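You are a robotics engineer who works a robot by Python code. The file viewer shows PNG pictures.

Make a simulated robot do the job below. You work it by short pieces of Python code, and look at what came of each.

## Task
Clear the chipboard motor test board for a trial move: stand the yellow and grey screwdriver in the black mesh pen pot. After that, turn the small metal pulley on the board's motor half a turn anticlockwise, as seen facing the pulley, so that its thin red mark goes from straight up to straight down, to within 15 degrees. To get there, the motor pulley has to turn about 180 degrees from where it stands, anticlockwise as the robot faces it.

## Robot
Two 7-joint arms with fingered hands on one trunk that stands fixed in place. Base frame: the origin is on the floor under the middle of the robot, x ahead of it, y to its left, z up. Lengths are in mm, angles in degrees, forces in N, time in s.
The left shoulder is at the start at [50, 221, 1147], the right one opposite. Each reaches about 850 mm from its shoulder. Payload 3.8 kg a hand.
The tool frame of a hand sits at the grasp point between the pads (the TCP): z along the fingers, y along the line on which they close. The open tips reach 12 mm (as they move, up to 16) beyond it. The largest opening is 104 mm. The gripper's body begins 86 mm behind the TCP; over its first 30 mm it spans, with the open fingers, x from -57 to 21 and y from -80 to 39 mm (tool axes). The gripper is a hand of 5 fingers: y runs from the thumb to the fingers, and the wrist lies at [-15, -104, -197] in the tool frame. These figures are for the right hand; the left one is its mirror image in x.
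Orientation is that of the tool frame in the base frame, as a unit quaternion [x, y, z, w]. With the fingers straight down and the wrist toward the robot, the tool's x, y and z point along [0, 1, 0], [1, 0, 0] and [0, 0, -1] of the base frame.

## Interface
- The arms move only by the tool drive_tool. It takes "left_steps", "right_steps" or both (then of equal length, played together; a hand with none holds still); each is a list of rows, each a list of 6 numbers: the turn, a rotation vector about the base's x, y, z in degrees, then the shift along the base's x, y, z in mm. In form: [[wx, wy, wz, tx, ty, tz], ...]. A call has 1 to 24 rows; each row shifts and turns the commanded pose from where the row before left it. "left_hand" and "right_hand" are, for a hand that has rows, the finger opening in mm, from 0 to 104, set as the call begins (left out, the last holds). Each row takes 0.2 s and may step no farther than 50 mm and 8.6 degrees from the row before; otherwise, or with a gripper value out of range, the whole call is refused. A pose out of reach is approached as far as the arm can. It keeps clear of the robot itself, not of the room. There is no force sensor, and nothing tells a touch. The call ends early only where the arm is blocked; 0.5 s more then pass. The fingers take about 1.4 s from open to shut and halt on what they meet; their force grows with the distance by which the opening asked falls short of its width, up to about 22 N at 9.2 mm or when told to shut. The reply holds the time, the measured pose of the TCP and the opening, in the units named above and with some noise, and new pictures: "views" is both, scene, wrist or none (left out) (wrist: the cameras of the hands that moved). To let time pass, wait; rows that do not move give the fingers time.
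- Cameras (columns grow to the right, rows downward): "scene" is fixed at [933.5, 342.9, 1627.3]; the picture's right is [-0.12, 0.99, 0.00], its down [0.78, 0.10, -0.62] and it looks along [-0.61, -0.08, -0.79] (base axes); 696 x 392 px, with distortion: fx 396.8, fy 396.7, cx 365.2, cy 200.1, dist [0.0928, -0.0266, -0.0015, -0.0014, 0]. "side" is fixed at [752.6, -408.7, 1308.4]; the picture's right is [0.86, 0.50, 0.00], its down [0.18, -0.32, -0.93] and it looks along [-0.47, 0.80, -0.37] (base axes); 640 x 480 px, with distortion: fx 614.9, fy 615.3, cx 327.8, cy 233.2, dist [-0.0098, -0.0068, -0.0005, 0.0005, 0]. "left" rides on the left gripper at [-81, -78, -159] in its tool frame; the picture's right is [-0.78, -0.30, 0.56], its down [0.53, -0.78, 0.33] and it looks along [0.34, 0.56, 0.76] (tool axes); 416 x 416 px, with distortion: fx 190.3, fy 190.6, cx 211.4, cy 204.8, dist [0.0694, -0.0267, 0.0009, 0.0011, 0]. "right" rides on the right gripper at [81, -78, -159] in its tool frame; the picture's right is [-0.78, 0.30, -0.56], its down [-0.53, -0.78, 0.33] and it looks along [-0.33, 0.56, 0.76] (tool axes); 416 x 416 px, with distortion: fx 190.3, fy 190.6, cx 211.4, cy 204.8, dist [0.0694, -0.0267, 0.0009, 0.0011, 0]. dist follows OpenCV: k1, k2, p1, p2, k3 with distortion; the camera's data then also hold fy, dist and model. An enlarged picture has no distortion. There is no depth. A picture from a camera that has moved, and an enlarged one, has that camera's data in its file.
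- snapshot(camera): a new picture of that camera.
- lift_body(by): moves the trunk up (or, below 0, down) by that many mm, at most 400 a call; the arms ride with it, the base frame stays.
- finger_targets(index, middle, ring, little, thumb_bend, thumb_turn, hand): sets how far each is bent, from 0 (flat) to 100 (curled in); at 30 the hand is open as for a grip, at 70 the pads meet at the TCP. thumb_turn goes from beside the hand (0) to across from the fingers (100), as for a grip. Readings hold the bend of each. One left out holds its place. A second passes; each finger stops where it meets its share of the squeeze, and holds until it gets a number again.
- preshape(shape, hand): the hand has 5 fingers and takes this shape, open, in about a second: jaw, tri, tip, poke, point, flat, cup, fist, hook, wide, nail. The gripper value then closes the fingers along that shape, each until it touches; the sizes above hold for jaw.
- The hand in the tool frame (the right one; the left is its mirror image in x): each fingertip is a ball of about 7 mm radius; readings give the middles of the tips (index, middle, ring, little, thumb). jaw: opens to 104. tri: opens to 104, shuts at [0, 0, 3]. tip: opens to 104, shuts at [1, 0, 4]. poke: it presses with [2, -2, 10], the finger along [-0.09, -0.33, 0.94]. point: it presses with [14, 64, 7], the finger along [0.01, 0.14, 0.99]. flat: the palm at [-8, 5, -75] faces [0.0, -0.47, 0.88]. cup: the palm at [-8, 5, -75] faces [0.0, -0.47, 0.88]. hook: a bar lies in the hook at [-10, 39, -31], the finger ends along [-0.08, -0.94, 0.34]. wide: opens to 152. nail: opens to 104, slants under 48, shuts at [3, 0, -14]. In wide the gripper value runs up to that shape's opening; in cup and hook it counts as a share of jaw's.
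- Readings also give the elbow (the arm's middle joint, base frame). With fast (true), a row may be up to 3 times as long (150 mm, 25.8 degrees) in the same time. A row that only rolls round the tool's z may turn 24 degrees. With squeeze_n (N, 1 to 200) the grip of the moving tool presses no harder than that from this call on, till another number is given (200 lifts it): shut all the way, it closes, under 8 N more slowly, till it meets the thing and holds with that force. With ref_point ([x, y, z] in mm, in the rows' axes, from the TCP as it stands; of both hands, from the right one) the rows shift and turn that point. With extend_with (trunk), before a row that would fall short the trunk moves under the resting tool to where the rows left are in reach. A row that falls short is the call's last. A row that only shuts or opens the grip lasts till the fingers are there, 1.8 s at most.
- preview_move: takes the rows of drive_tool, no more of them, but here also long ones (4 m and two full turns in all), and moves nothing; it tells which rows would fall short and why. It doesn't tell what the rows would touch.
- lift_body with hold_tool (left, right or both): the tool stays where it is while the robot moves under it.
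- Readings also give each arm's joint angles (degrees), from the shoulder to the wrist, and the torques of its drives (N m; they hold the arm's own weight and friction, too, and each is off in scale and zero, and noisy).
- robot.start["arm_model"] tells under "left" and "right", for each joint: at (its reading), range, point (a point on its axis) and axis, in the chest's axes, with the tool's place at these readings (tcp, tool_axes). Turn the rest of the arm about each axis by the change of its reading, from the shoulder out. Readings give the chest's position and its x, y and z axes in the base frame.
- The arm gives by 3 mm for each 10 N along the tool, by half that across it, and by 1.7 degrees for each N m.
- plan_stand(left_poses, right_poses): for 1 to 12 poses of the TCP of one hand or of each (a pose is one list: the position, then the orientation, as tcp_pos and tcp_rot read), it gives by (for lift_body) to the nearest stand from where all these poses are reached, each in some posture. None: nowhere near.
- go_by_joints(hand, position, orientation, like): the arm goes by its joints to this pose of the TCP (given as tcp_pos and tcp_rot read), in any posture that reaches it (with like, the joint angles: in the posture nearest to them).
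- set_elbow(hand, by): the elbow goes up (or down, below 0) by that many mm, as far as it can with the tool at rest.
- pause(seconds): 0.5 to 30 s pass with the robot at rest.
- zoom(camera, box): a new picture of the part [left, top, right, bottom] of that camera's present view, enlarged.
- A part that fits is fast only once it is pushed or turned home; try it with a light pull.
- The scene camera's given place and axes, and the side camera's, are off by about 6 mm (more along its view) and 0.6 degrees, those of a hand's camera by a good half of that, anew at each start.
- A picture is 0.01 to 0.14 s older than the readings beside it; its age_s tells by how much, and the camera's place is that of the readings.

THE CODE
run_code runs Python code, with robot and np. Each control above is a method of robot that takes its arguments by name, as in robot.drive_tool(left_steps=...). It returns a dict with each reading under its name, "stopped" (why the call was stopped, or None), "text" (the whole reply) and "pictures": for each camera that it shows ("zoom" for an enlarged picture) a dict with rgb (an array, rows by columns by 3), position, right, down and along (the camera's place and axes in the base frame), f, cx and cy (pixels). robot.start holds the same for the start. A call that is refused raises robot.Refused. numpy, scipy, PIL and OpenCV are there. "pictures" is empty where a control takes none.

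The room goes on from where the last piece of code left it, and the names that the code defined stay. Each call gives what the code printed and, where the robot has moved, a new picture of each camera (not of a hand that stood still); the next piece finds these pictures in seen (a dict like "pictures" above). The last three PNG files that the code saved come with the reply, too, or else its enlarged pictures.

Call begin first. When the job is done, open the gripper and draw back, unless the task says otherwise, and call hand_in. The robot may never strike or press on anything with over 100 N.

Request:
begin()

```text
The code runs in /workdir/runs/start0.
t: 0.0
left_tcp_pos: [293.0, 418.5, 1098.6]
left_tcp_rot: [0.708, 0.706, -0.001, 0.0]
left_width: 103.5
left_shape: jaw
left_bend: [30.0, 30.0, 30.0, 30.0, 30.0, 97.0]
left_fingertips: [[-5.7, 58.4, 3.1], [10.9, 58.6, 3.6], [28.6, 59.4, -0.2], [43.2, 56.5, -19.1], [0.0, -59.2, 2.0]]
left_joint angles: [-3.2, 56.3, 68.0, 134.8, 83.9, -115.2, 14.1]
left_joint torques: [3.19, 10.53, 4.85, -0.12, -0.02, 0.77, 0.02]
left_elbow: [33.3, 480.5, 1012.0]
right_tcp_pos: [429.4, 33.0, 1113.5]
right_tcp_rot: [0.707, 0.707, 0.0, 0.0]
right_width: 103.8
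right_shape: jaw
right_bend: [30.0, 30.0, 30.0, 30.0, 30.0, 97.0]
right_fingertips: [[5.8, 58.0, 3.0], [-11.6, 58.2, 3.6], [-27.8, 59.1, -0.3], [-43.3, 57.3, -19.6], [0.5, -59.4, 1.8]]
right_joint angles: [98.3, 16.1, -62.0, 111.7, 60.2, -115.2, 79.9]
right_joint torques: [12.45, -0.82, 6.93, -0.59, -0.7, 0.19, 0.01]
right_elbow: [337.9, -276.9, 1162.5]
trunk travel left (down, up): [-225.0, 231.0]
chest position: [11.9, -0.2, 1152.4]
chest axes: [[0.99, 0.0, -0.141], [0.0, 1.0, -0.0001], [0.141, 0.0001, 0.99]]
at 0 s; pictures: scene, right, left, side
```

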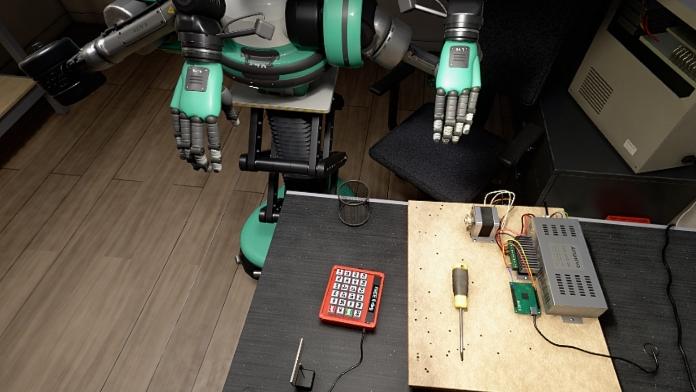

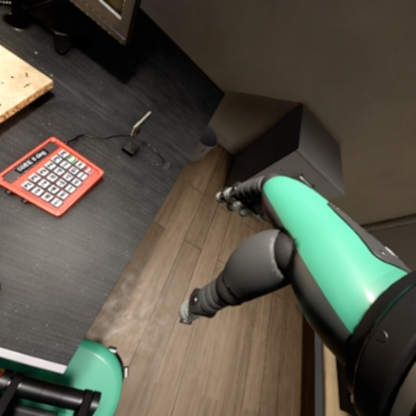

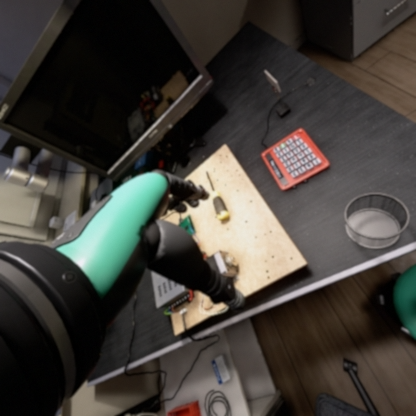

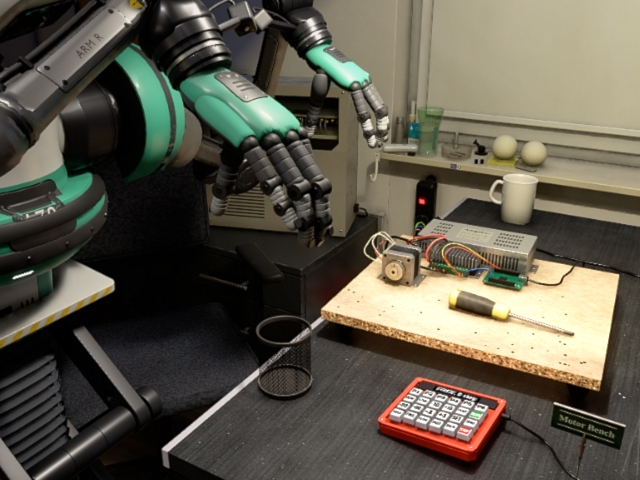

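```python
import numpy as np, cv2, json
from PIL import Image
print(robot.start.keys())
for k,v in robot.start['pictures'].items():
    print(k,{a:b for a,b in v.items() if a!='rgb'})
print(robot.start['arm_model'])
z1=robot.zoom(camera='side',box=[360,220,460,300])
z2=robot.zoom(camera='scene',box=[440,180,540,260])
z3=robot.zoom(camera='side',box=[430,260,600,360])
print({a:b for a,b in z1['pictures']['zoom'].items() if a!='rgb'}, z1['pictures']['zoom']['rgb'].shape)
```

```text
dict_keys(['stopped', 'text', 't', 'left_tcp_pos', 'left_tcp_rot', 'left_width', 'left_shape', 'left_bend', 'left_fingertips', 'left_joint angles', 'left_joint torques', 'left_elbow', 'right_tcp_pos', 'right_tcp_rot', 'right_width', 'right_shape', 'right_bend', 'right_fingertips', 'right_joint angles', 'right_joint torques', 'right_elbow', 'trunk travel left (down, up)', 'chest position', 'chest axes', 'pictures', 'arm_model'])
scene {'position': array([ 933.5,  342.9, 1627.3]), 'right': array([-0.1244,  0.9922,  0.    ]), 'down': array([ 0.7805,  0.0978, -0.6174]), 'along': array([-0.6126, -0.0768, -0.7866]), 'f': 396.8, 'cx': 365.2, 'cy': 200.1, 'fy': 396.7, 'dist': array([ 0.0928, -0.0266, -0.0015, -0.0014,  0.    ]), 'model': 'radial', 'age_s': 0.05}
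right {'position': array([ 352.5,  112.2, 1271. ]), 'right': array([ 0.2957, -0.7764,  0.5566]), 'down': array([-0.7771, -0.5344, -0.3326]), 'along': array([ 0.5557, -0.3342, -0.7612]), 'f': 190.3, 'cx': 211.4, 'cy': 204.8, 'fy': 190.6, 'dist': array([ 0.0694, -0.0267,  0.0009,  0.0011,  0.    ]), 'model': 'radial', 'age_s': 0.018}
left {'position': array([ 213.2,  338.5, 1255.6]), 'right': array([-0.2955, -0.7767, -0.5563]), 'down': array([-0.777 ,  0.5341, -0.333 ]), 'along': array([ 0.5558,  0.3339, -0.7613]), 'f': 190.3, 'cx': 211.4, 'cy': 204.8, 'fy': 190.6, 'dist': array([ 0.0694, -0.0267,  0.0009,  0.0011,  0.    ]), 'model': 'radial', 'age_s': 0.032}
side {'position': array([ 752.6, -408.7, 1308.4]), 'right': array([0.8638, 0.5038, 0.    ]), 'down': array([ 0.1842, -0.3158, -0.9308]), 'along': array([-0.4689,  0.804 , -0.3656]), 'f': 614.9, 'cx': 327.8, 'cy': 233.2, 'fy': 615.3, 'dist': array([-0.0098, -0.0068, -0.0005,  0.0005,  0.    ]), 'model': 'radial', 'age_s': 0.033}
{'left': {'at': [-3.24, 56.25, 68.01, 134.81, 83.87, -115.17, 14.13], 'range': [[-66.0, 170.0], [-23.0, 147.0], [-147.0, 147.0], [2.0, 144.0], [-164.0, 164.0], [-115.0, 115.0], [-172.0, 172.0]], 'point': [[39.7, 151.9, 0.3], [39.7, 221.0, 0.3], [37.0, 293.8, -48.3], [42.9, 479.0, -139.5], [84.4, 484.1, -38.8], [155.3, 434.8, 166.8], [194.3, 434.8, 128.0]], 'axis': [[0.0, -1.0, -0.0001], [0.9984, 0.0, -0.0563], [0.0313, -0.8316, 0.5545], [0.9082, -0.2079, -0.3631], [-0.3181, 0.2207, -0.922], [-0.1733, -0.9697, -0.1723], [-0.7083, 0.0012, 0.7059]], 'slides': [False, False, False, False, False, False, False], 'tcp': [286.5, 419.6, -13.7], 'tool_axes': [[0.001, 1.0, -0.0006], [0.99, -0.0009, 0.1409], [0.1409, -0.0007, -0.99]]}, 'right': {'at': [98.35, 16.1, -62.05, 111.66, 60.19, -115.17, 79.89],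 'range': [[-66.0, 170.0], [-23.0, 147.0], [-147.0, 147.0], [2.0, 144.0], [-164.0, 164.0], [-115.0, 115.0], [-172.0, 172.0]], 'point': [[39.7, -152.2, 0.2], [39.7, -221.2, 0.2], [123.0, -245.5, 12.4], [322.5, -277.1, 55.8], [330.7, -182.0, 108.4], [288.6, 16.8, 200.4], [327.5, 16.8, 161.6]], 'axis': [[0.0, -1.0, -0.0001], [0.1454, 0.0001, -0.9894], [0.9506, -0.2773, 0.1396], [-0.257, -0.4504, 0.855], [-0.1889, 0.8911, 0.4126], [0.6946, -0.1758, 0.6976], [0.7086, -0.0002, -0.7056]], 'slides': [False, False, False, False, False, False, False], 'tcp': [419.8, 31.7, 19.9], 'tool_axes': [[0.0003, 1.0, 0.0], [0.99, -0.0003, 0.1412], [0.1412, 0.0, -0.99]]}}
{'position': array([ 752.6, -408.7, 1308.4]), 'right': array([0.8638, 0.5038, 0.    ]), 'down': array([ 0.1842, -0.3158, -0.9308]), 'along': array([-0.4689,  0.804 , -0.3656]), 'f': 3691.6, 'cx': -173.6, 'cy': 79.0, 'age_s': 0.033} (480, 640, 3)
at 0 s; pictures: 002_zoom.png, 003_zoom.png, 004_zoom.png
```

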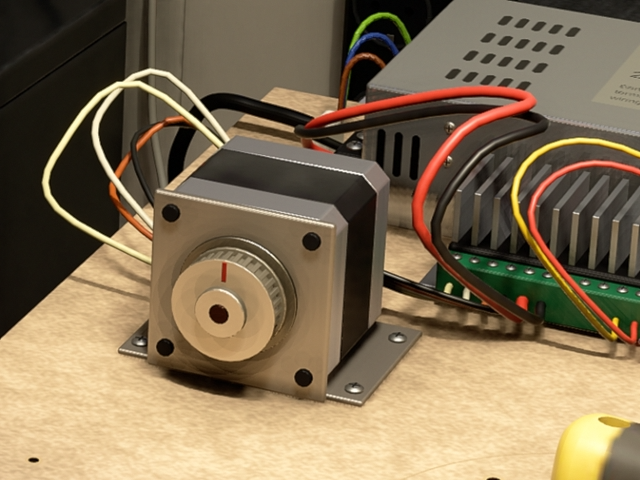

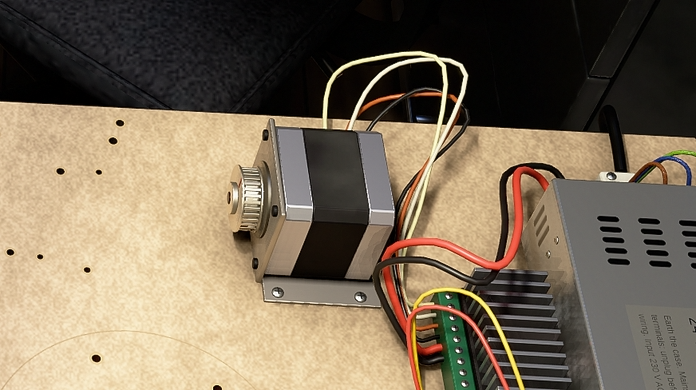

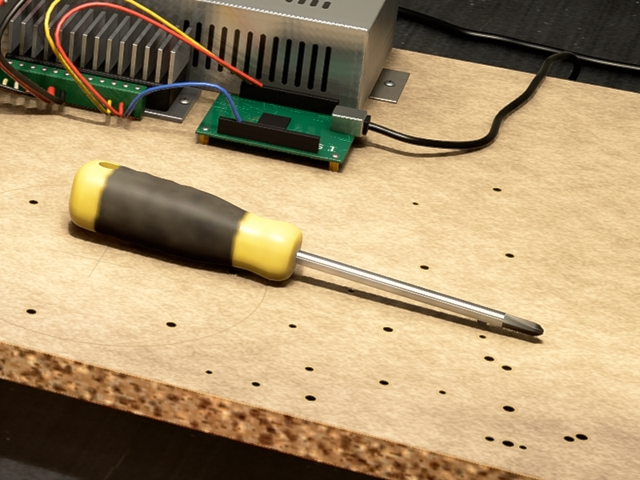

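```python
from scipy.spatial.transform import Rotation as R
def ray(p,u,v):
    fx=p['f']; fy=p.get('fy',fx)
    if 'dist' in p and p['dist'] is not None:
        K=np.array([[fx,0,p['cx']],[0,fy,p['cy']],[0,0,1.]])
        x,y=cv2.undistortPoints(np.array([[[u,v]]],float),K,np.array(p['dist'],float))[0,0]
    else:
        x=(u-p['cx'])/fx; y=(v-p['cy'])/fy
    d=np.array(p['right'])*x+np.array(p['down'])*y+np.array(p['along'])
    return np.array(p['position'],float), d/np.linalg.norm(d)
def tri(*obs):
    A=np.zeros((3,3));b=np.zeros(3);rs=[]
    for p,u,v in obs:
        o,d=ray(p,u,v); M=np.eye(3)-np.outer(d,d); A+=M; b+=M@o; rs.append((o,M))
    X=np.linalg.solve(A,b)
    return X,[round(float(np.linalg.norm(M@(X-o))),1) for o,M in rs]
def proj(p,X):
    X=np.atleast_2d(np.array(X,float))-p['position']
    x=X@p['right']; y=X@p['down']; z=X@p['along']
    x=x/z;y=y/z
    if 'dist' in p:
        k1,k2,p1,p2,k3=p['dist']; r2=x*x+y*y; f=1+k1*r2+k2*r2**2+k3*r2**3
        x,y=x*f+2*p1*x*y+p2*(r2+2*x*x), y*f+p1*(r2+2*y*y)+2*p2*x*y
    return np.c_[p['f']*x+p['cx'],p.get('fy',p['f'])*y+p['cy']]
def onz(p,u,v,z):
    o,d=ray(p,u,v); return o+d*(z-o[2])/d[2]
def Z(cam,box): return robot.zoom(camera=cam,box=box)['pictures']['zoom']
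m_side=z1['pictures']['zoom']; m_scene=z2['pictures']['zoom']; s_side=z3['pictures']['zoom']
s_scene=Z('scene',[400,250,520,370])
p_scene=Z('scene',[310,170,400,235])
p_side=Z('side',[225,305,345,405])
```

```text
at 0 s; pictures: 005_zoom.png, 006_zoom.png, 007_zoom.png
```

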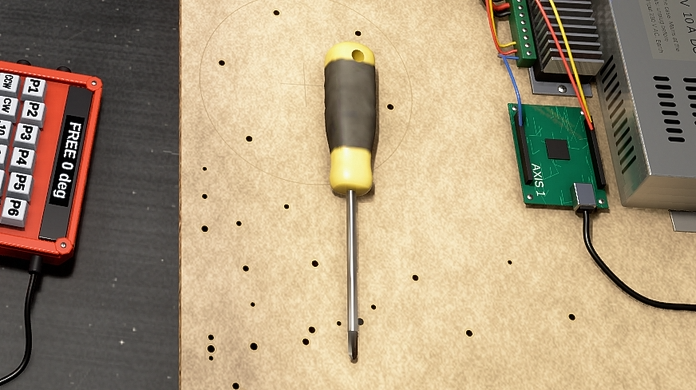

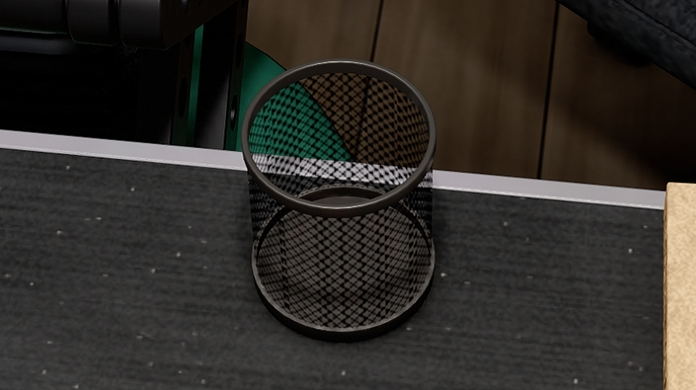

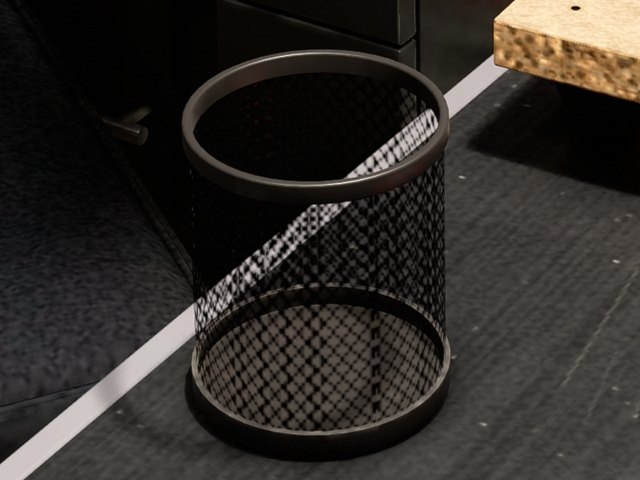

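```python
np.set_printoptions(precision=1,suppress=True)
print('tip',tri((s_scene,354,360),(s_side,543,331)))
print('neck',tri((s_scene,352,190),(s_side,298,257)))
print('butt',tri((s_scene,349,46),(s_side,73,190)))
print('hole',tri((s_scene,358,55),(s_side,107,164)))
print('pot top',tri((p_scene,339,136),(p_side,315,120)))
print('pot bot',tri((p_scene,343,262),(p_side,319,378)))
print('pulley shaft',tri((m_scene,229,197),(m_side,218,314)))
print('bolt TL',tri((m_scene,265,135),(m_side,171,212)))
print('bolt TR',tri((m_scene,274,211),(m_side,312,241)))
print('bolt BR',tri((m_scene,255,263),(m_side,303,377)))
print('screw1',tri((m_scene,277,292),(m_side,354,388)))
print('screw2',tri((m_scene,360,296),(m_side,397,338)))
print('boardhole',tri((s_scene,390,106),(s_side,415,203)),tri((s_scene,510,262),(s_side,415,203)),tri((s_scene,249,138),(s_side,171,324)),tri((s_scene,221,62),(s_side,31,311)),tri((s_scene,572,316),(s_side,497,189)),tri((s_scene,469,333),(s_side,510,255)))
print('corner',tri((p_scene,667,184),(p_side,495,22)))
```

```text
tip (array([668.7, 502.1, 811.8]), [3.8, 3.8])
neck (array([565.2, 501.6, 819. ]), [1.9, 1.9])
butt (array([462.8, 500.5, 825.4]), [1.6, 1.6])
hole (array([477.1, 503.5, 840.4]), [2.2, 2.2])
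pot top (array([305. , 234.5, 848.8]), [1.8, 1.8])
pot bot (array([303.5, 234. , 755.7]), [1.3, 1.3])
pulley shaft (array([351.5, 512.2, 840.5]), [1.1, 1.1])
bolt TL (array([328.6, 525.9, 863.6]), [1.0, 1.0])
bolt TR (array([373.6, 528.5, 863. ]), [1.2, 1.2])
bolt BR (array([373.2, 528.8, 817.8]), [1.5, 1.5])
screw1 (array([385.3, 540.3, 812.2]), [1.6, 1.6])
screw2 (array([382.5, 581.1, 811.6]), [1.3, 1.3])
boardhole (array([575.5, 507.4, 874.9]), [37.2, 37.2]) (array([594.6, 603. , 806.5]), [2.8, 2.8]) (array([531.3, 435.4, 808.9]), [2.6, 2.6]) (array([477.1, 414.2, 810.1]), [2.2, 2.2]) (array([624.5, 638.1, 806. ]), [2.7, 2.7]) (array([642.6, 573.8, 806.3]), [3.2, 3.2])
corner (array([284.2, 375.1, 811.1]), [1.3, 1.3])
at 0 s; pictures: none, as the robot has not moved
```

```python
def save(p,name,gamma=1.0,scale=1,pts=None):
    im=(255*(p['rgb']/255.)**gamma).astype(np.uint8)
    if scale!=1: im=cv2.resize(im,None,fx=scale,fy=scale,interpolation=cv2.INTER_CUBIC)
    if pts is not None:
        for u,v in proj(p,pts):
            cv2.circle(im,(int(round((u+.5)*scale-.5)),int(round((v+.5)*scale-.5))),3,(255,0,255),1)
    Image.fromarray(im).save(name)
P=robot.start['pictures']
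save(P['scene'],'a.png',0.5,2); save(P['side'],'b.png',0.5,2); save(P['left'],'c.png',0.6,2)
```

```text
at 0 s; pictures: a.png, b.png, c.png
```

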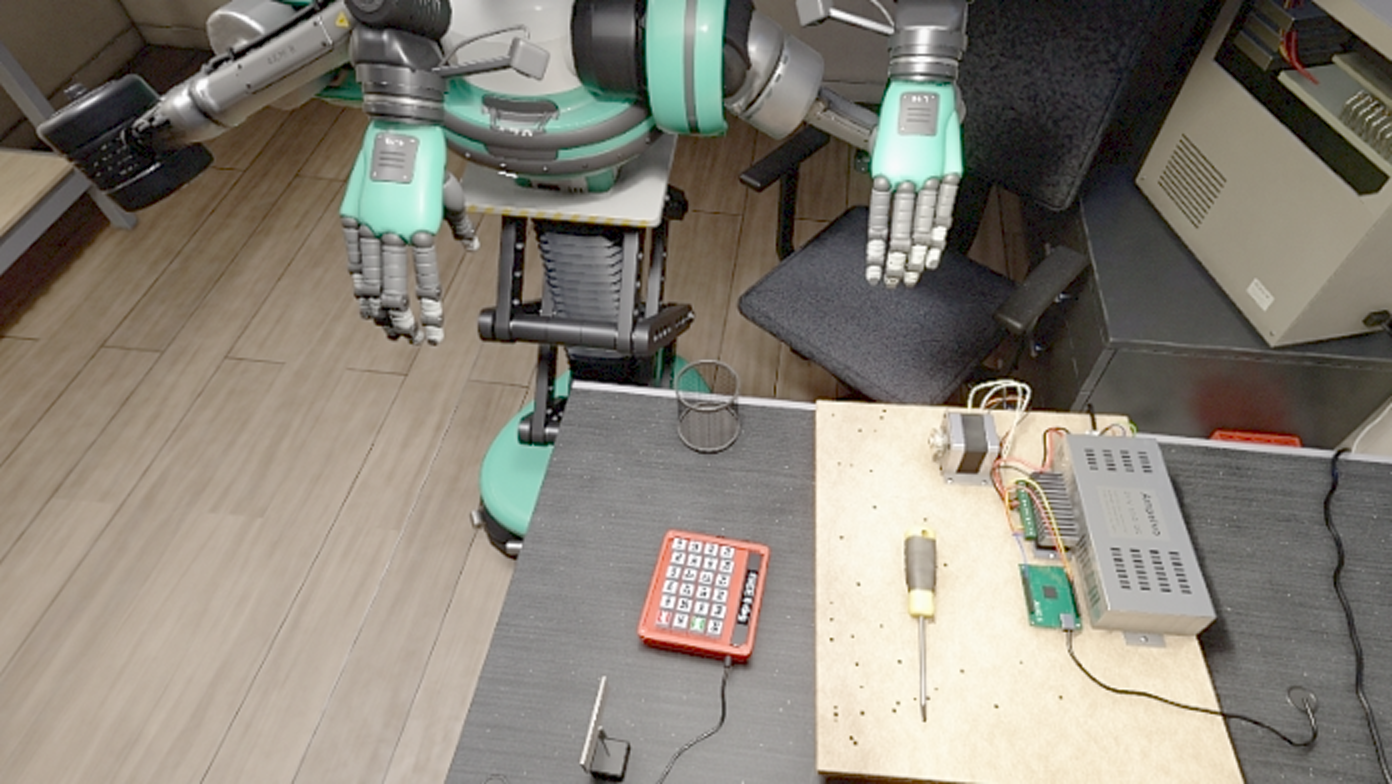

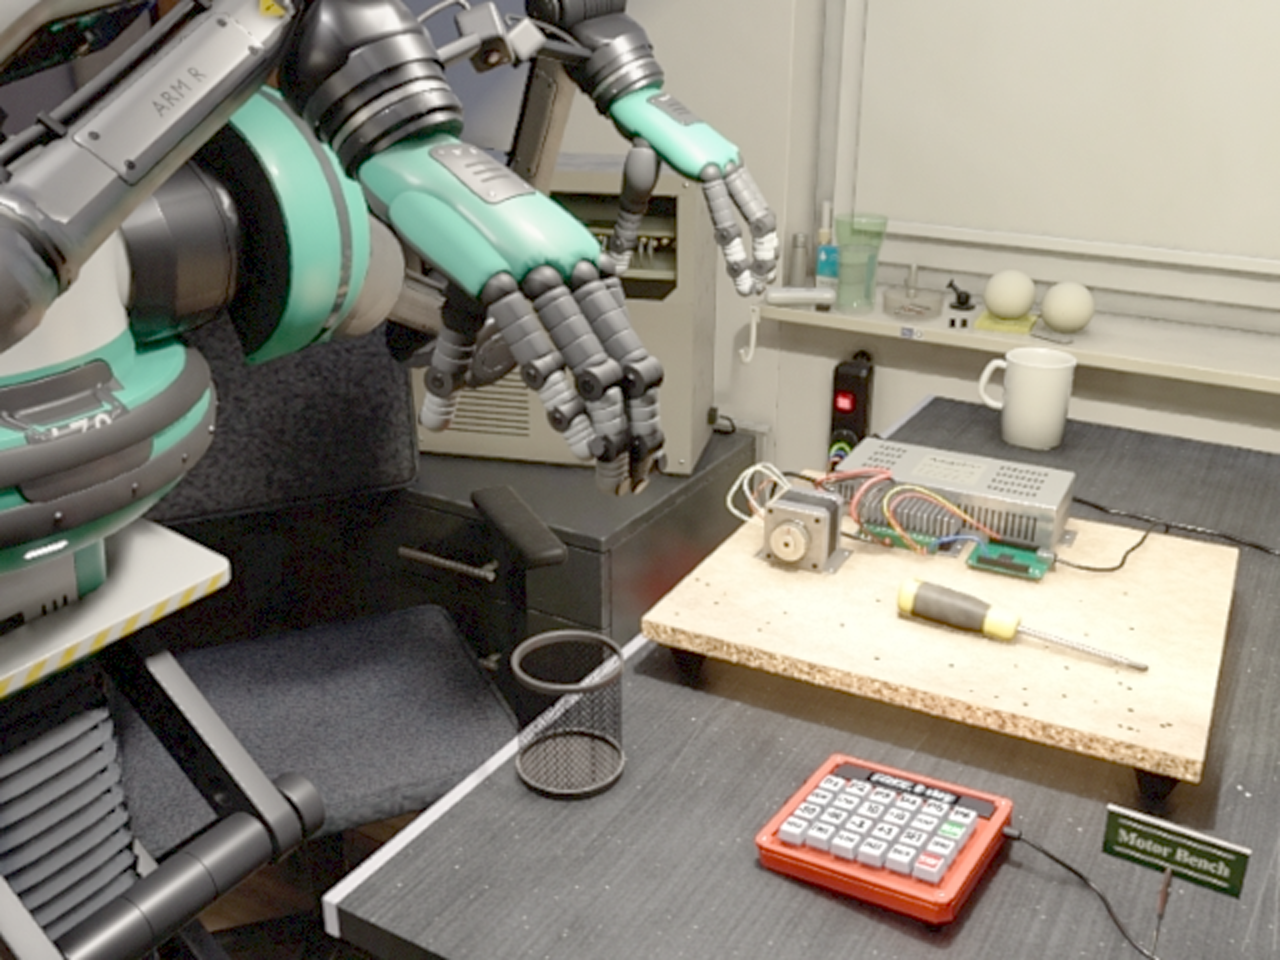

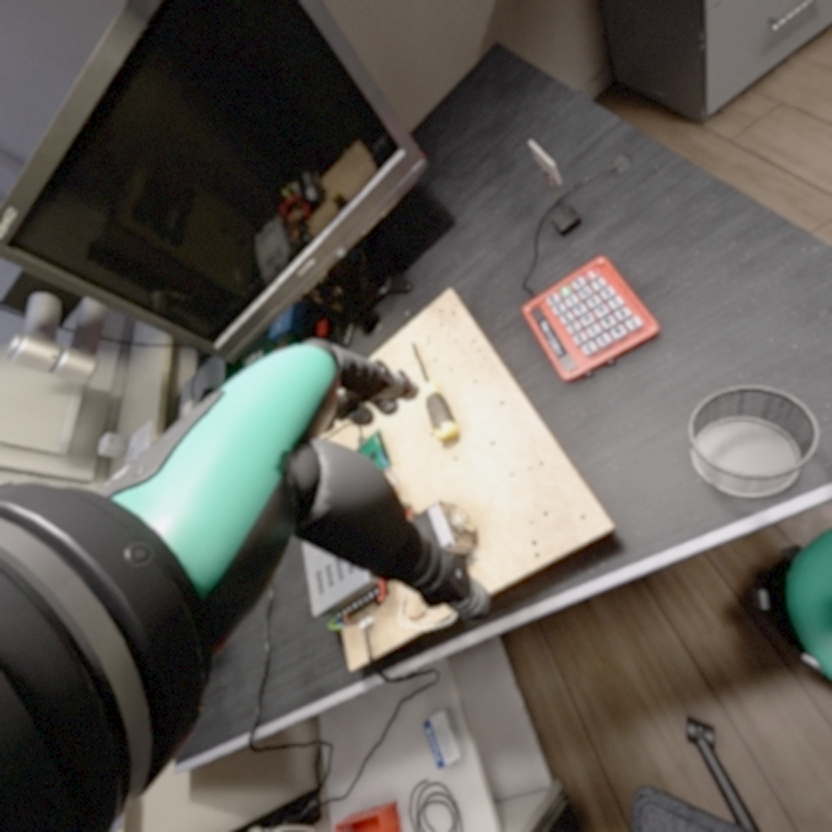

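```python
print('chair back corner',tri((P['scene'],537,102),(P['side'],207,242)))
print('armrest',tri((P['scene'],503,162),(P['side'],277,277)))
print('pc corner',tri((P['scene'],637,172),(P['side'],346,236)))
print('psu corner',tri((P['scene'],545,307),(P['side'],528,255)))
from scipy.optimize import least_squares
AM=robot.start['arm_model']
last=robot.start
def fk(q,hand='left',st=None):
    st=st or last
    m=AM[hand]; Rm=np.eye(3); t=np.zeros(3); pts=[]
    for i in range(7):
        a=np.array(m['axis'][i]);a=a/np.linalg.norm(a); p=np.array(m['point'][i])
        pts.append(Rm@p+t)
        Ri=R.from_rotvec(a*np.radians(q[i]-m['at'][i])).as_matrix()
        t=Rm@(p-Ri@p)+t; Rm=Rm@Ri
    C=np.array(st['chest axes']).T; c=np.array(st['chest position'])
    return C@(Rm@np.array(m['tcp'])+t)+c, C@Rm@np.array(m['tool_axes']).T, np.array([C@p+c for p in pts])
print(fk(last['left_joint angles']))
def ik(pos,Rt,hand='left',n=25,q0=None,seed=0):
    rg=np.array(AM[hand]['range']); rng=np.random.default_rng(seed); out=[]
    mid=rg.mean(1); half=(rg[:,1]-rg[:,0])/2
    def res(q):
        p,Rm,_=fk(q,hand)
        return np.r_[p-pos,200*R.from_matrix(Rm@Rt.T).as_rotvec(),1.0*((q-mid)/half)**3]
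    for k in range(n):
        s=np.clip(q0,rg[:,0]+1,rg[:,1]-1) if (q0 is not None and k==0) else rng.uniform(rg[:,0],rg[:,1])
        r=least_squares(res,s,bounds=(rg[:,0],rg[:,1]),max_nfev=60)
        if np.linalg.norm(r.fun[:6])<2 and not any(np.abs(r.x-o).max()<15 for o in out): out.append(r.x)
    return out
def frame(z,y):
    z=np.array(z,float);z/=np.linalg.norm(z);y=np.array(y,float);y-=z*(y@z);y/=np.linalg.norm(y)
    return np.c_[np.cross(y,z),y,z]
def show(pos,Rt,hand='left',n=10):
    s=ik(np.array(pos,float),Rt,hand,n)
    for q in s: print('   ',q,'elbow',fk(q,hand)[2][3],'wrist',fk(q,hand)[2][5])
    if not s: print('    none')
for a in (0,10,20):
    print('grasp tilt',a); show([510,501,826],frame([np.sin(np.radians(a)),0,-np.cos(np.radians(a))],[0,-1,0]))
print('other'); show([510,501,826],frame([0,0,-1],[0,1,0]))
```

```text
chair back corner (array([-386.5,  840.9,  636.1]), [5.5, 5.5])
armrest (array([-20.6, 676.5, 674.9]), [0.0, 0.0])
pc corner (array([ -76.7, 1120. ,  618.2]), [2.3, 2.3])
psu corner (array([555.6, 658.2, 861.6]), [5.3, 5.3])
(array([ 293.6,  419.4, 1098.6]), array([[ 0.,  1., -0.],
       [ 1., -0.,  0.],
       [ 0., -0., -1.]]), array([[  51.2,  151.7, 1147.1],
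       [  51.2,  220.8, 1147.1],
       [  41.8,  293.6, 1099.4],
       [  34.8,  478.9, 1008.4],
       [  90.1,  483.9, 1102.3],
       [ 189.2,  434.5, 1295.8],
       [ 222.3,  434.5, 1251.9]]))
grasp tilt 0
    [ 82.2  45.7 -82.6  14.4 -57.7  98.7  57. ] elbow [ 268.7  409.2 1089.2] wrist [ 524.8  605.3 1023.3]
    [  83.3   30.8   88.9   13.9  -52.4 -106.3 -134.2] elbow [ 279.2  395.6 1087.3] wrist [ 524.9  605.3 1023.3]
    [  77.3   44.3  -50.8   14.5   94.1 -101.9 -121.9] elbow [ 268.3  408.2 1084.6] wrist [ 524.9  605.2 1023.3]
grasp tilt 10
    [ 85.3  63.4 -95.9  44.1 -43.1  81.8  58.1] elbow [ 203.9  468.6 1109.5] wrist [ 490.5  605.5 1022.8]
    [  93.3   18.8  111.6   44.1  -77.  -102.3 -156.4] elbow [ 317.   340.8 1113.8] wrist [ 490.6  605.4 1022.9]
    [-66.  135.    0.7  44.7  21.5  77.2  36.3] elbow [ 258.1  427.1 1175.3] wrist [ 489.8  604.8 1023.2]
    [ 58.6  57.8 -39.1  44.1 -77.4  92.7  64.3] elbow [ 198.  458. 1056.] wrist [ 490.5  605.5 1022.8]
    [ -66.   135.5   -0.6   44.7 -157.1  -77.4 -144.2] elbow [ 259.6  425.5 1175.7] wrist [ 489.9  604.8 1023.3]
    [  57.5   57.1  -36.    44.1  100.4  -93.6 -115.5] elbow [ 198.4  456.5 1052.6] wrist [ 490.5  605.4 1022.9]
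grasp tilt 20
    [ 78.8  72.1 -87.9  56.7 -42.5  72.1  53.6] elbow [ 162.8  489.6 1109.3] wrist [ 456.7  605.5 1016.4]
    [  99.3   16.9  119.    56.7  -80.1  -97.4 -170.4] elbow [ 323.4  330.2 1138.6] wrist [ 456.7  605.4 1016.5]
    [-58.4 123.   11.7  56.7   7.5  65.8  32.5] elbow [ 213.4  462.3 1186. ] wrist [ 456.6  605.5 1016.4]
    [ 41.9  61.9 -23.3  56.7 -75.4  85.3  61.7] elbow [ 156.2  472.8 1039.4] wrist [ 456.7  605.5 1016.4]
    [ -57.5  132.5   -5.5   56.7 -152.   -68.4 -156.2] elbow [ 241.2  437.9 1200.8] wrist [ 456.7  605.4 1016.5]
    [  39.6   58.6  -15.2   56.7   98.4  -88.4 -117.7] elbow [ 158.5  466.  1026.6] wrist [ 456.6  605.4 1016.5]
other
    [  41.3   -1.4   31.2   86.4  131.    90.7 -130.9] elbow [232.4 229.2 916.3] wrist [ 494.9  396.6 1023.3]
    [  57.    63.6  -56.1   86.4 -141.9   96.8  -72.4] elbow [ 176.5  471.5 1059.9] wrist [ 495.   396.6 1023.3]
    [  99.7  -22.   112.6   86.4 -119.5  -37.1   43.3] elbow [ 332.4  136.8 1143.8] wrist [ 495.   396.5 1023.2]
    [-52.4 129.4  23.1  86.4  78.1 -67.5 125.7] elbow [ 233.8  438.9 1219.3] wrist [ 494.9  396.5 1023.2]
    [ 39.7   1.4  28.1  86.4 -45.5 -92.8  51. ] elbow [226.2 242.  912.4] wrist [ 495.   396.5 1023.2]
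    [  90.5   66.6 -100.4   86.4 -126.4   87.6  -63.5] elbow [ 191.8  477.3 1123. ] wrist [ 495.   396.6 1023.3]
    [  52.8  -14.7   50.    86.4  113.1   77.3 -139.3] elbow [267.4 168.4 955.6] wrist [ 494.9  396.6 1023.2]
at 0 s; pictures: none, as the robot has not moved
```

```python
def potR(h,a):
    # heading h of fingers, tilt a below horizontal; thumb-up
    z=np.array([np.cos(np.radians(h))*np.cos(np.radians(a)),np.sin(np.radians(h))*np.cos(np.radians(a)),-np.sin(np.radians(a))])
    y=np.array([-np.sin(np.radians(h)),np.cos(np.radians(h)),0])
    return frame(z,y)
print(potR(-90,10))
for h in (-60,-90,-120,-150):
    for zz in (920,1040):
        print(h,zz); show([304,234,zz],potR(h,10),n=6)
```

```text
[[-0.   1.   0. ]
 [ 0.2  0.  -1. ]
 [-1.  -0.  -0.2]]
-60 920
    [ 12.1 111.  -78.6 143.3  85.3  61.3  54.7] elbow [  51.7  503.8 1224.7] wrist [115.1 352.2 939.4]
    [ 152.6   59.7  133.8  143.2  -86.1  -78.7 -125.5] elbow [ 142.8  483.6 1240.1] wrist [115.2 352.3 939.4]
    [-66.   22.9  29.5 143.2 -35.4  21.1 151.2] elbow [-194.9  347.9 1050.2] wrist [115.1 352.3 939.3]
-60 1040
    none
-90 920
    [ 27.6 109.2 -76.8 127.1  40.7  49.4  98.6] elbow [  34.7  506.  1214.3] wrist [199.5 430.8 939.4]
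    [ -25.5    7.5   39.5  127.1  -74.    80.4 -172. ] elbow [-88.4 277.4 895.2] wrist [199.6 430.9 939.4]
    [ 145.2   46.7  144.   127.1 -107.7  -78.1 -102.2] elbow [ 196.5  445.  1268.4] wrist [199.6 430.9 939.5]
    [-55.9  44.7  35.5 127.1 -34.   46.4 161.2] elbow [-113.9  438.4 1039.8] wrist [199.6 430.9 939.4]
-90 1040
    [ 42.4 129.8 -74.  139.6  36.4  48.7 119.5] elbow [ -35.   463.2 1288.1] wrist [ 199.5  430.8 1059.4]
    [ -20.7   15.6   49.4  139.6  -68.5   79.4 -149.4] elbow [-64.6 320.8 896.7] wrist [ 199.6  430.9 1059.4]
    [ 156.1   15.8  130.6  139.6 -101.3  -97.9  -91.4] elbow [ 213.2  322.  1369.9] wrist [ 199.6  430.9 1059.5]
-120 920
    [ -1.7  97.8 -33.1 109.2   6.2  64.3 129.8] elbow [  79.7  512.3 1166. ] wrist [312.  456.7 939.4]
    [ 121.    14.1  147.   109.2 -107.8 -107.4  -98.9] elbow [ 318.3  307.3 1232.8] wrist [312.1 456.7 939.5]
    [-40.1  74.3  19.7 109.2 -19.8  66.7 151.7] elbow [  18.2  504.6 1080.1] wrist [312.  456.7 939.4]
    [  -5.2   19.3   30.3  109.2  -70.2  104.9 -172. ] elbow [ 13.9 331.2 877.7] wrist [312.  456.7 939.4]
-120 1040
    [ 21.3 114.8 -44.6 120.1  15.8  67.7 137.2] elbow [  48.1  494.6 1252.7] wrist [ 312.   456.7 1059.4]
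    [ 149.8   15.8  142.1  120.  -118.9 -102.8  -84.5] elbow [ 240.4  317.9 1349.4] wrist [ 312.   456.7 1059.5]
    [-54.   69.2  52.6 120.  -20.6  69.2 172. ] elbow [ -12.3  502.1 1093. ] wrist [ 312.   456.7 1059.4]
    [151.   17.4 142.6 120.   60.1 101.3  96.4] elbow [ 234.7  325.  1351.1] wrist [ 311.9  456.7 1059.4]
    [  -6.5   35.8   33.3  120.   -53.5   92.6 -157.5] elbow [ 17.9 404.7 920.8] wrist [ 312.   456.7 1059.4]
-150 920
    [ 69.7  75.  -90.9  92.9 -17.7  88.3 146. ] elbow [ 142.5  495.2 1097.2] wrist [422.2 422.9 939.4]
    [-55.9 125.2  13.2  92.9  11.7  86.9 120.1] elbow [ 220.2  455.4 1197.3] wrist [422.2 422.9 939.4]
-150 1040
    [ 80.7  83.4 -85.6 103.4 -13.2  90.3 161.7] elbow [ 112.1  507.4 1130.5] wrist [ 422.3  422.9 1059.4]
    [-26.8 118.4   4.5 103.4   9.3  89.5 137.4] elbow [ 156.1  476.5 1245.7] wrist [ 422.2  422.9 1059.4]
    [  16.4   48.8    4.4  103.4  -41.2  106.7 -167.1] elbow [108.1 441.9 962.7] wrist [ 422.3  422.8 1059.4]
at 0 s; pictures: none, as the robot has not moved
```

```python
def upd(r):
    global last
    last=r
    if r.get('stopped'): print('STOPPED',r['stopped'])
    return r
def pose(hand='left'):
    return np.array(last[hand+'_tcp_pos'],float), R.from_quat(last[hand+'_tcp_rot']).as_matrix()
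def rows_to(p0,R0,p1,R1,step=30,astep=6):
    rv=R.from_matrix(R1@R0.T).as_rotvec(degrees=True); d=np.array(p1,float)-p0
    n=int(max(1,np.ceil(np.linalg.norm(d)/step),np.ceil(np.linalg.norm(rv)/astep)))
    return [list(np.r_[rv/n,d/n]) for _ in range(n)]
def st(hand='left'):
    p,Rm=pose(hand); print(hand,'tcp',p,'z',np.round(Rm[:,2],3).tolist(),'y',np.round(Rm[:,1],3).tolist(),'w',last[hand+'_width'],'\n  q',last[hand+'_joint angles'],'elbow',last[hand+'_elbow'],'chest',last['chest position'])
def move(p1,R1=None,hand='left',step=30,astep=6,**kw):
    p0,R0=pose(hand); R1=R0 if R1 is None else R1
    rows=rows_to(p0,R0,p1,R1,step,astep)
    for i in range(0,len(rows),24):
        r=upd(robot.drive_tool(**{hand+'_steps':rows[i:i+24]},**kw))
        if r.get('stopped'): break
    st(hand); return r
p0,R0=pose('right')
print(robot.preview_move(right_steps=rows_to(p0,R0,[400,-220,1113],R0))['text'])
r=move([400,-220,1113],hand='right')
a=np.radians(10); Rg=frame([np.sin(a),0,-np.cos(a)],[0,-1,0])
qs=ik(np.array([500,490,1050.]),Rg,n=1,q0=np.array([85,63,-96,44,-43,82,58.]))
print(qs)
q0=np.array(last['left_joint angles'])
for s in np.linspace(0,1,11):
    p,Rm,pts=fk(q0+(qs[0]-q0)*s); print(round(s,1),p,pts[3],pts[5])
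```

```text
every row is in reach
right fingertips at the last pose, as now bent (base frame): [[458.0, -215.0, 1109.0], [459.0, -232.0, 1108.0], [459.0, -249.0, 1112.0], [457.0, -264.0, 1131.0], [341.0, -221.0, 1110.0]]
right tcp [ 400.2 -220.8 1109.5] z [-0.001, 0.001, -1.0] y [1.0, 0.0, -0.001] w 103.5 
  q [104.4, 75.2, -62.3, 135.2, 83.3, -93.8, 57.9] elbow [147.7, -496.4, 1171.4] chest [10.4, -0.3, 1153.7]
[array([111.1,  69. , -90.4,  54.3, -54.2, 100.9,  79.8])]
0.0 [ 292.6  419.4 1098.8] [  33.2  478.3 1009. ] [ 188.4  434.8 1296.1]
0.1 [ 407.6  435.2 1142.8] [  68.2  479.2 1010.9] [ 240.4  452.8 1290.3]
0.2 [ 501.9  457.  1198.9] [ 100.6  479.2 1019.3] [ 295.1  459.3 1284.1]
0.3 [ 570.9  469.9 1260.1] [ 128.9  478.7 1033.1] [ 348.2  457.5 1277.8]
0.4 [ 615.1  459.5 1317. ] [ 152.3  477.9 1051.2] [ 396.4  452.6 1270.8]
0.5 [ 639.9  421.1 1352.9] [ 170.2  477.2 1072.2] [ 437.3  450.3 1262.9]
0.6 [ 652.1  367.  1348.5] [ 182.5  476.9 1094.8] [ 469.4  455.7 1254.9]
0.7 [ 654.   326.1 1294.2] [ 189.   477.2 1117.8] [ 491.5  472.5 1247.8]
0.8 [ 638.5  329.9 1202.6] [ 190.2  478.2 1140. ] [ 501.9  502.2 1243.5]
0.9 [ 590.9  391.3 1107.9] [ 186.5  480.1 1160.5] [ 498.8  543.9 1243. ]
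1.0 [ 500.  490. 1050.] [ 178.5  482.7 1178.4] [ 480.6  594.5 1246.8]
at 2 s; pictures: scene, right, side
```

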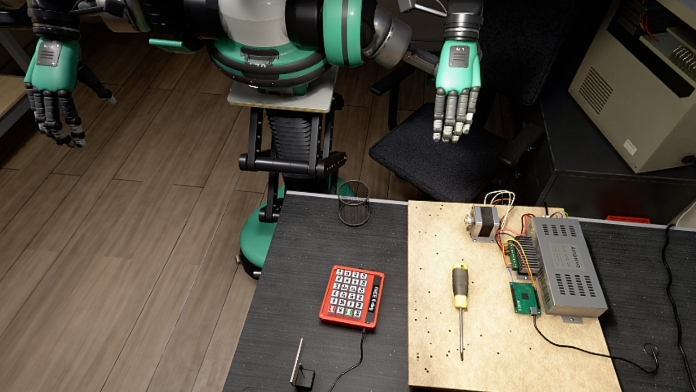

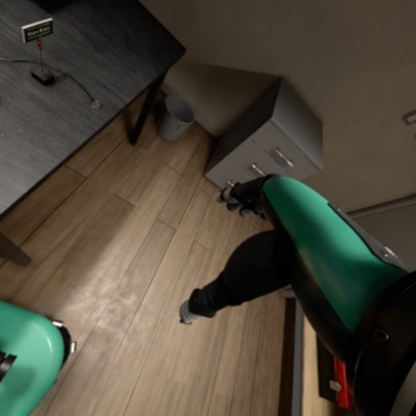

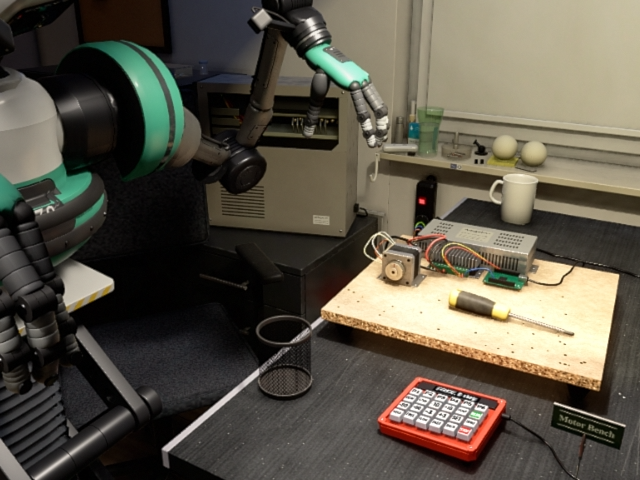

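```python
print('monitor corner',tri((P['left'],213,81),(P['right'],127,45)))
print('board corner',tri((P['left'],226,144),(P['right'],53,80),(P['scene'],409,386),(P['side'],601,379)))
print('tip',tri((P['left'],207.5,171),(s_scene,354,360),(s_side,543,331)))
for u,v in [(213,81),(113,181),(0,125),(66,0)]:
    o,d=ray(P['left'],u,v); print([ (o+d*(x-o[0])/d[0]) for x in (750,850,950)])
save(P['right'],'a.png',0.6,2)
```

```text
monitor corner (array([890.6, 331.3, 898.3]), [0.9, 0.9])
board corner (array([723.8, 404.1, 805. ]), [5.8, 5.3, 5.6, 6.2])
tip (array([667.5, 503.7, 809.1]), [1.7, 4.3, 3.9])
[array([750. , 332.6, 971.7]), array([850. , 331.4, 918.8]), array([950. , 330.3, 865.9])]
[array([750. , 782.7, 963.2]), array([850. , 865.5, 908.7]), array([950. , 948.3, 854.2])]
[array([ 750. ,  768.1, 1240.5]), array([ 850. ,  848.1, 1237.7]), array([ 950. ,  928.2, 1234.9])]
[array([ 750. ,  458.7, 1253.4]), array([ 850.,  481., 1253.]), array([ 950. ,  503.4, 1252.6])]
at 2 s; pictures: a.png
```

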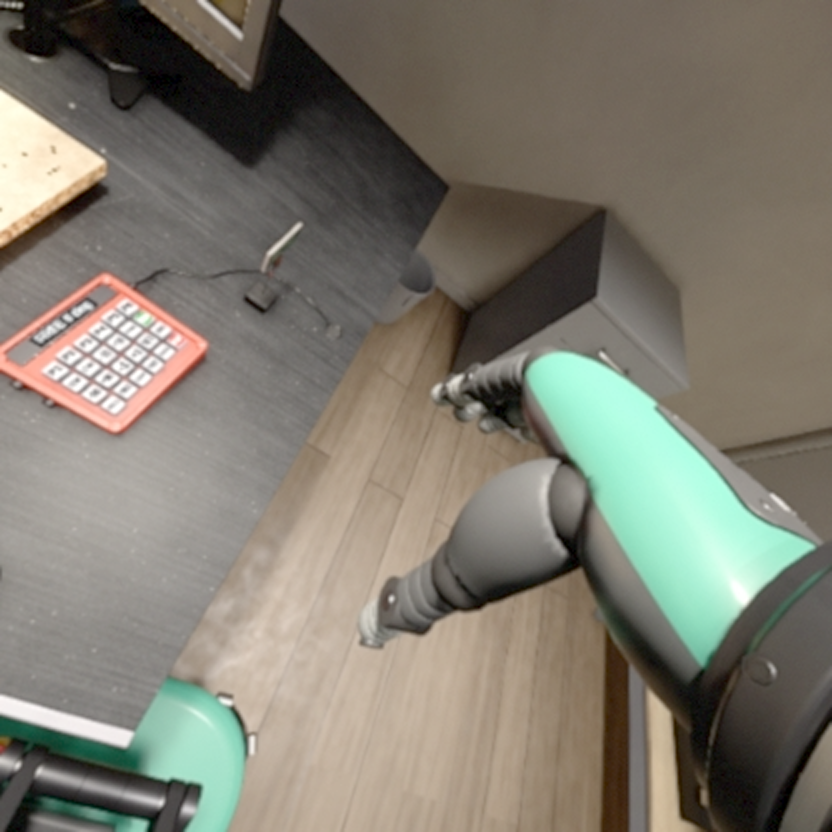

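```python
def gj(q,hand='left'):
    p,Rm,_=fk(q,hand)
    r=upd(robot.go_by_joints(hand=hand,position=p.tolist(),orientation=R.from_matrix(Rm).as_quat().tolist(),like=[float(x) for x in q])); st(hand); return r
qg=qs[0]
for s in (0.35,0.7,1.0):
    r=gj(q0+(qg-q0)*s)
```

```text
left tcp [ 596.   469.3 1289.2] z [0.915, 0.007, -0.402] y [0.388, 0.254, 0.886] w 103.6 
  q [42.3, 95.4, -14.8, 106.7, 17.7, -25.0, 89.6] elbow [63.8, 513.9, 1169.5] chest [12.4, 0.0, 1146.7]
left tcp [ 656.3  325.5 1282.7] z [0.927, -0.356, -0.122] y [-0.142, -0.633, 0.761] w 103.6 
  q [76.3, 64.9, -42.1, 78.5, -13.1, 36.3, 60.0] elbow [191.9, 475.3, 1103.8] chest [12.7, -0.6, 1146.9]
left tcp [ 500.5  490.5 1038.7] z [0.165, 0.0, -0.986] y [0.002, -1.0, 0.0] w 103.6 
  q [108.9, 69.2, -87.2, 54.8, -55.4, 101.2, 80.4] elbow [182.4, 487.1, 1166.0] chest [12.4, -0.0, 1147.9]
at 10 s; pictures: scene, left, side
```

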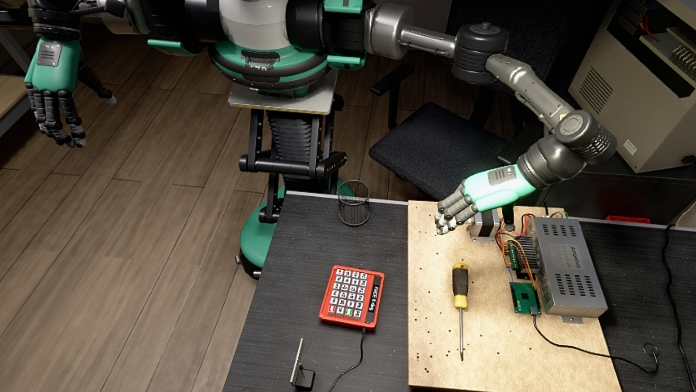

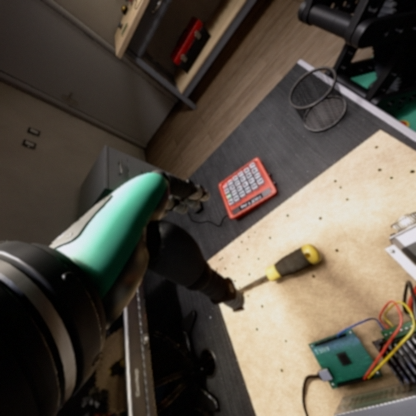

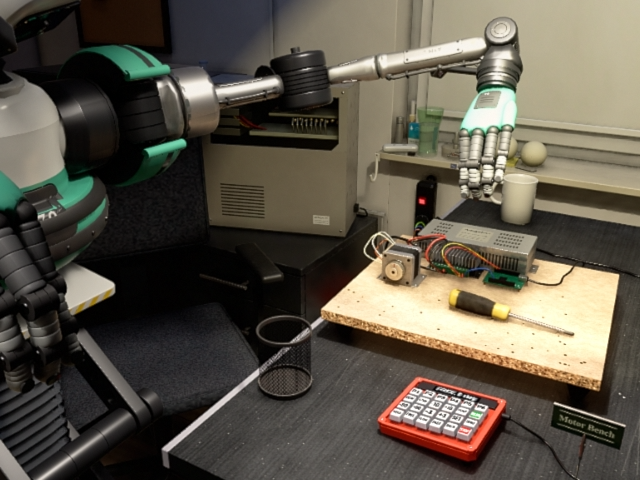

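```python
def zb(cam,X,half):
    p=robot.snapshot(camera=cam)['pictures'][cam]
    u,v=proj(p,X)[0]; H,W=p['rgb'].shape[:2]; hw=half*W/H
    u=np.clip(u,hw,W-hw); v=np.clip(v,half,H-half)
    return Z(cam,[int(u-hw),int(v-half),int(u+hw),int(v+half)])
w1=zb('left',[545,501,820],65); save(w1,'a.png',1,2)
a=np.radians(5); Rg=frame([np.sin(a),0,-np.cos(a)],[0,-1,0])
r=move([505,501,915],Rg,left_hand=75)
w2=zb('left',[545,501,820],95); save(w2,'b.png',1,2)
```

```text
left tcp [505.  500.8 914.4] z [0.086, 0.002, -0.996] y [-0.002, -1.0, -0.002] w 76.0 
  q [98.8, 65.6, -96.1, 47.7, -49.7, 93.5, 69.9] elbow [200.4, 473.6, 1137.0] chest [13.7, -0.8, 1143.8]
at 11 s; pictures: scene, left, side, a.png, b.png
```

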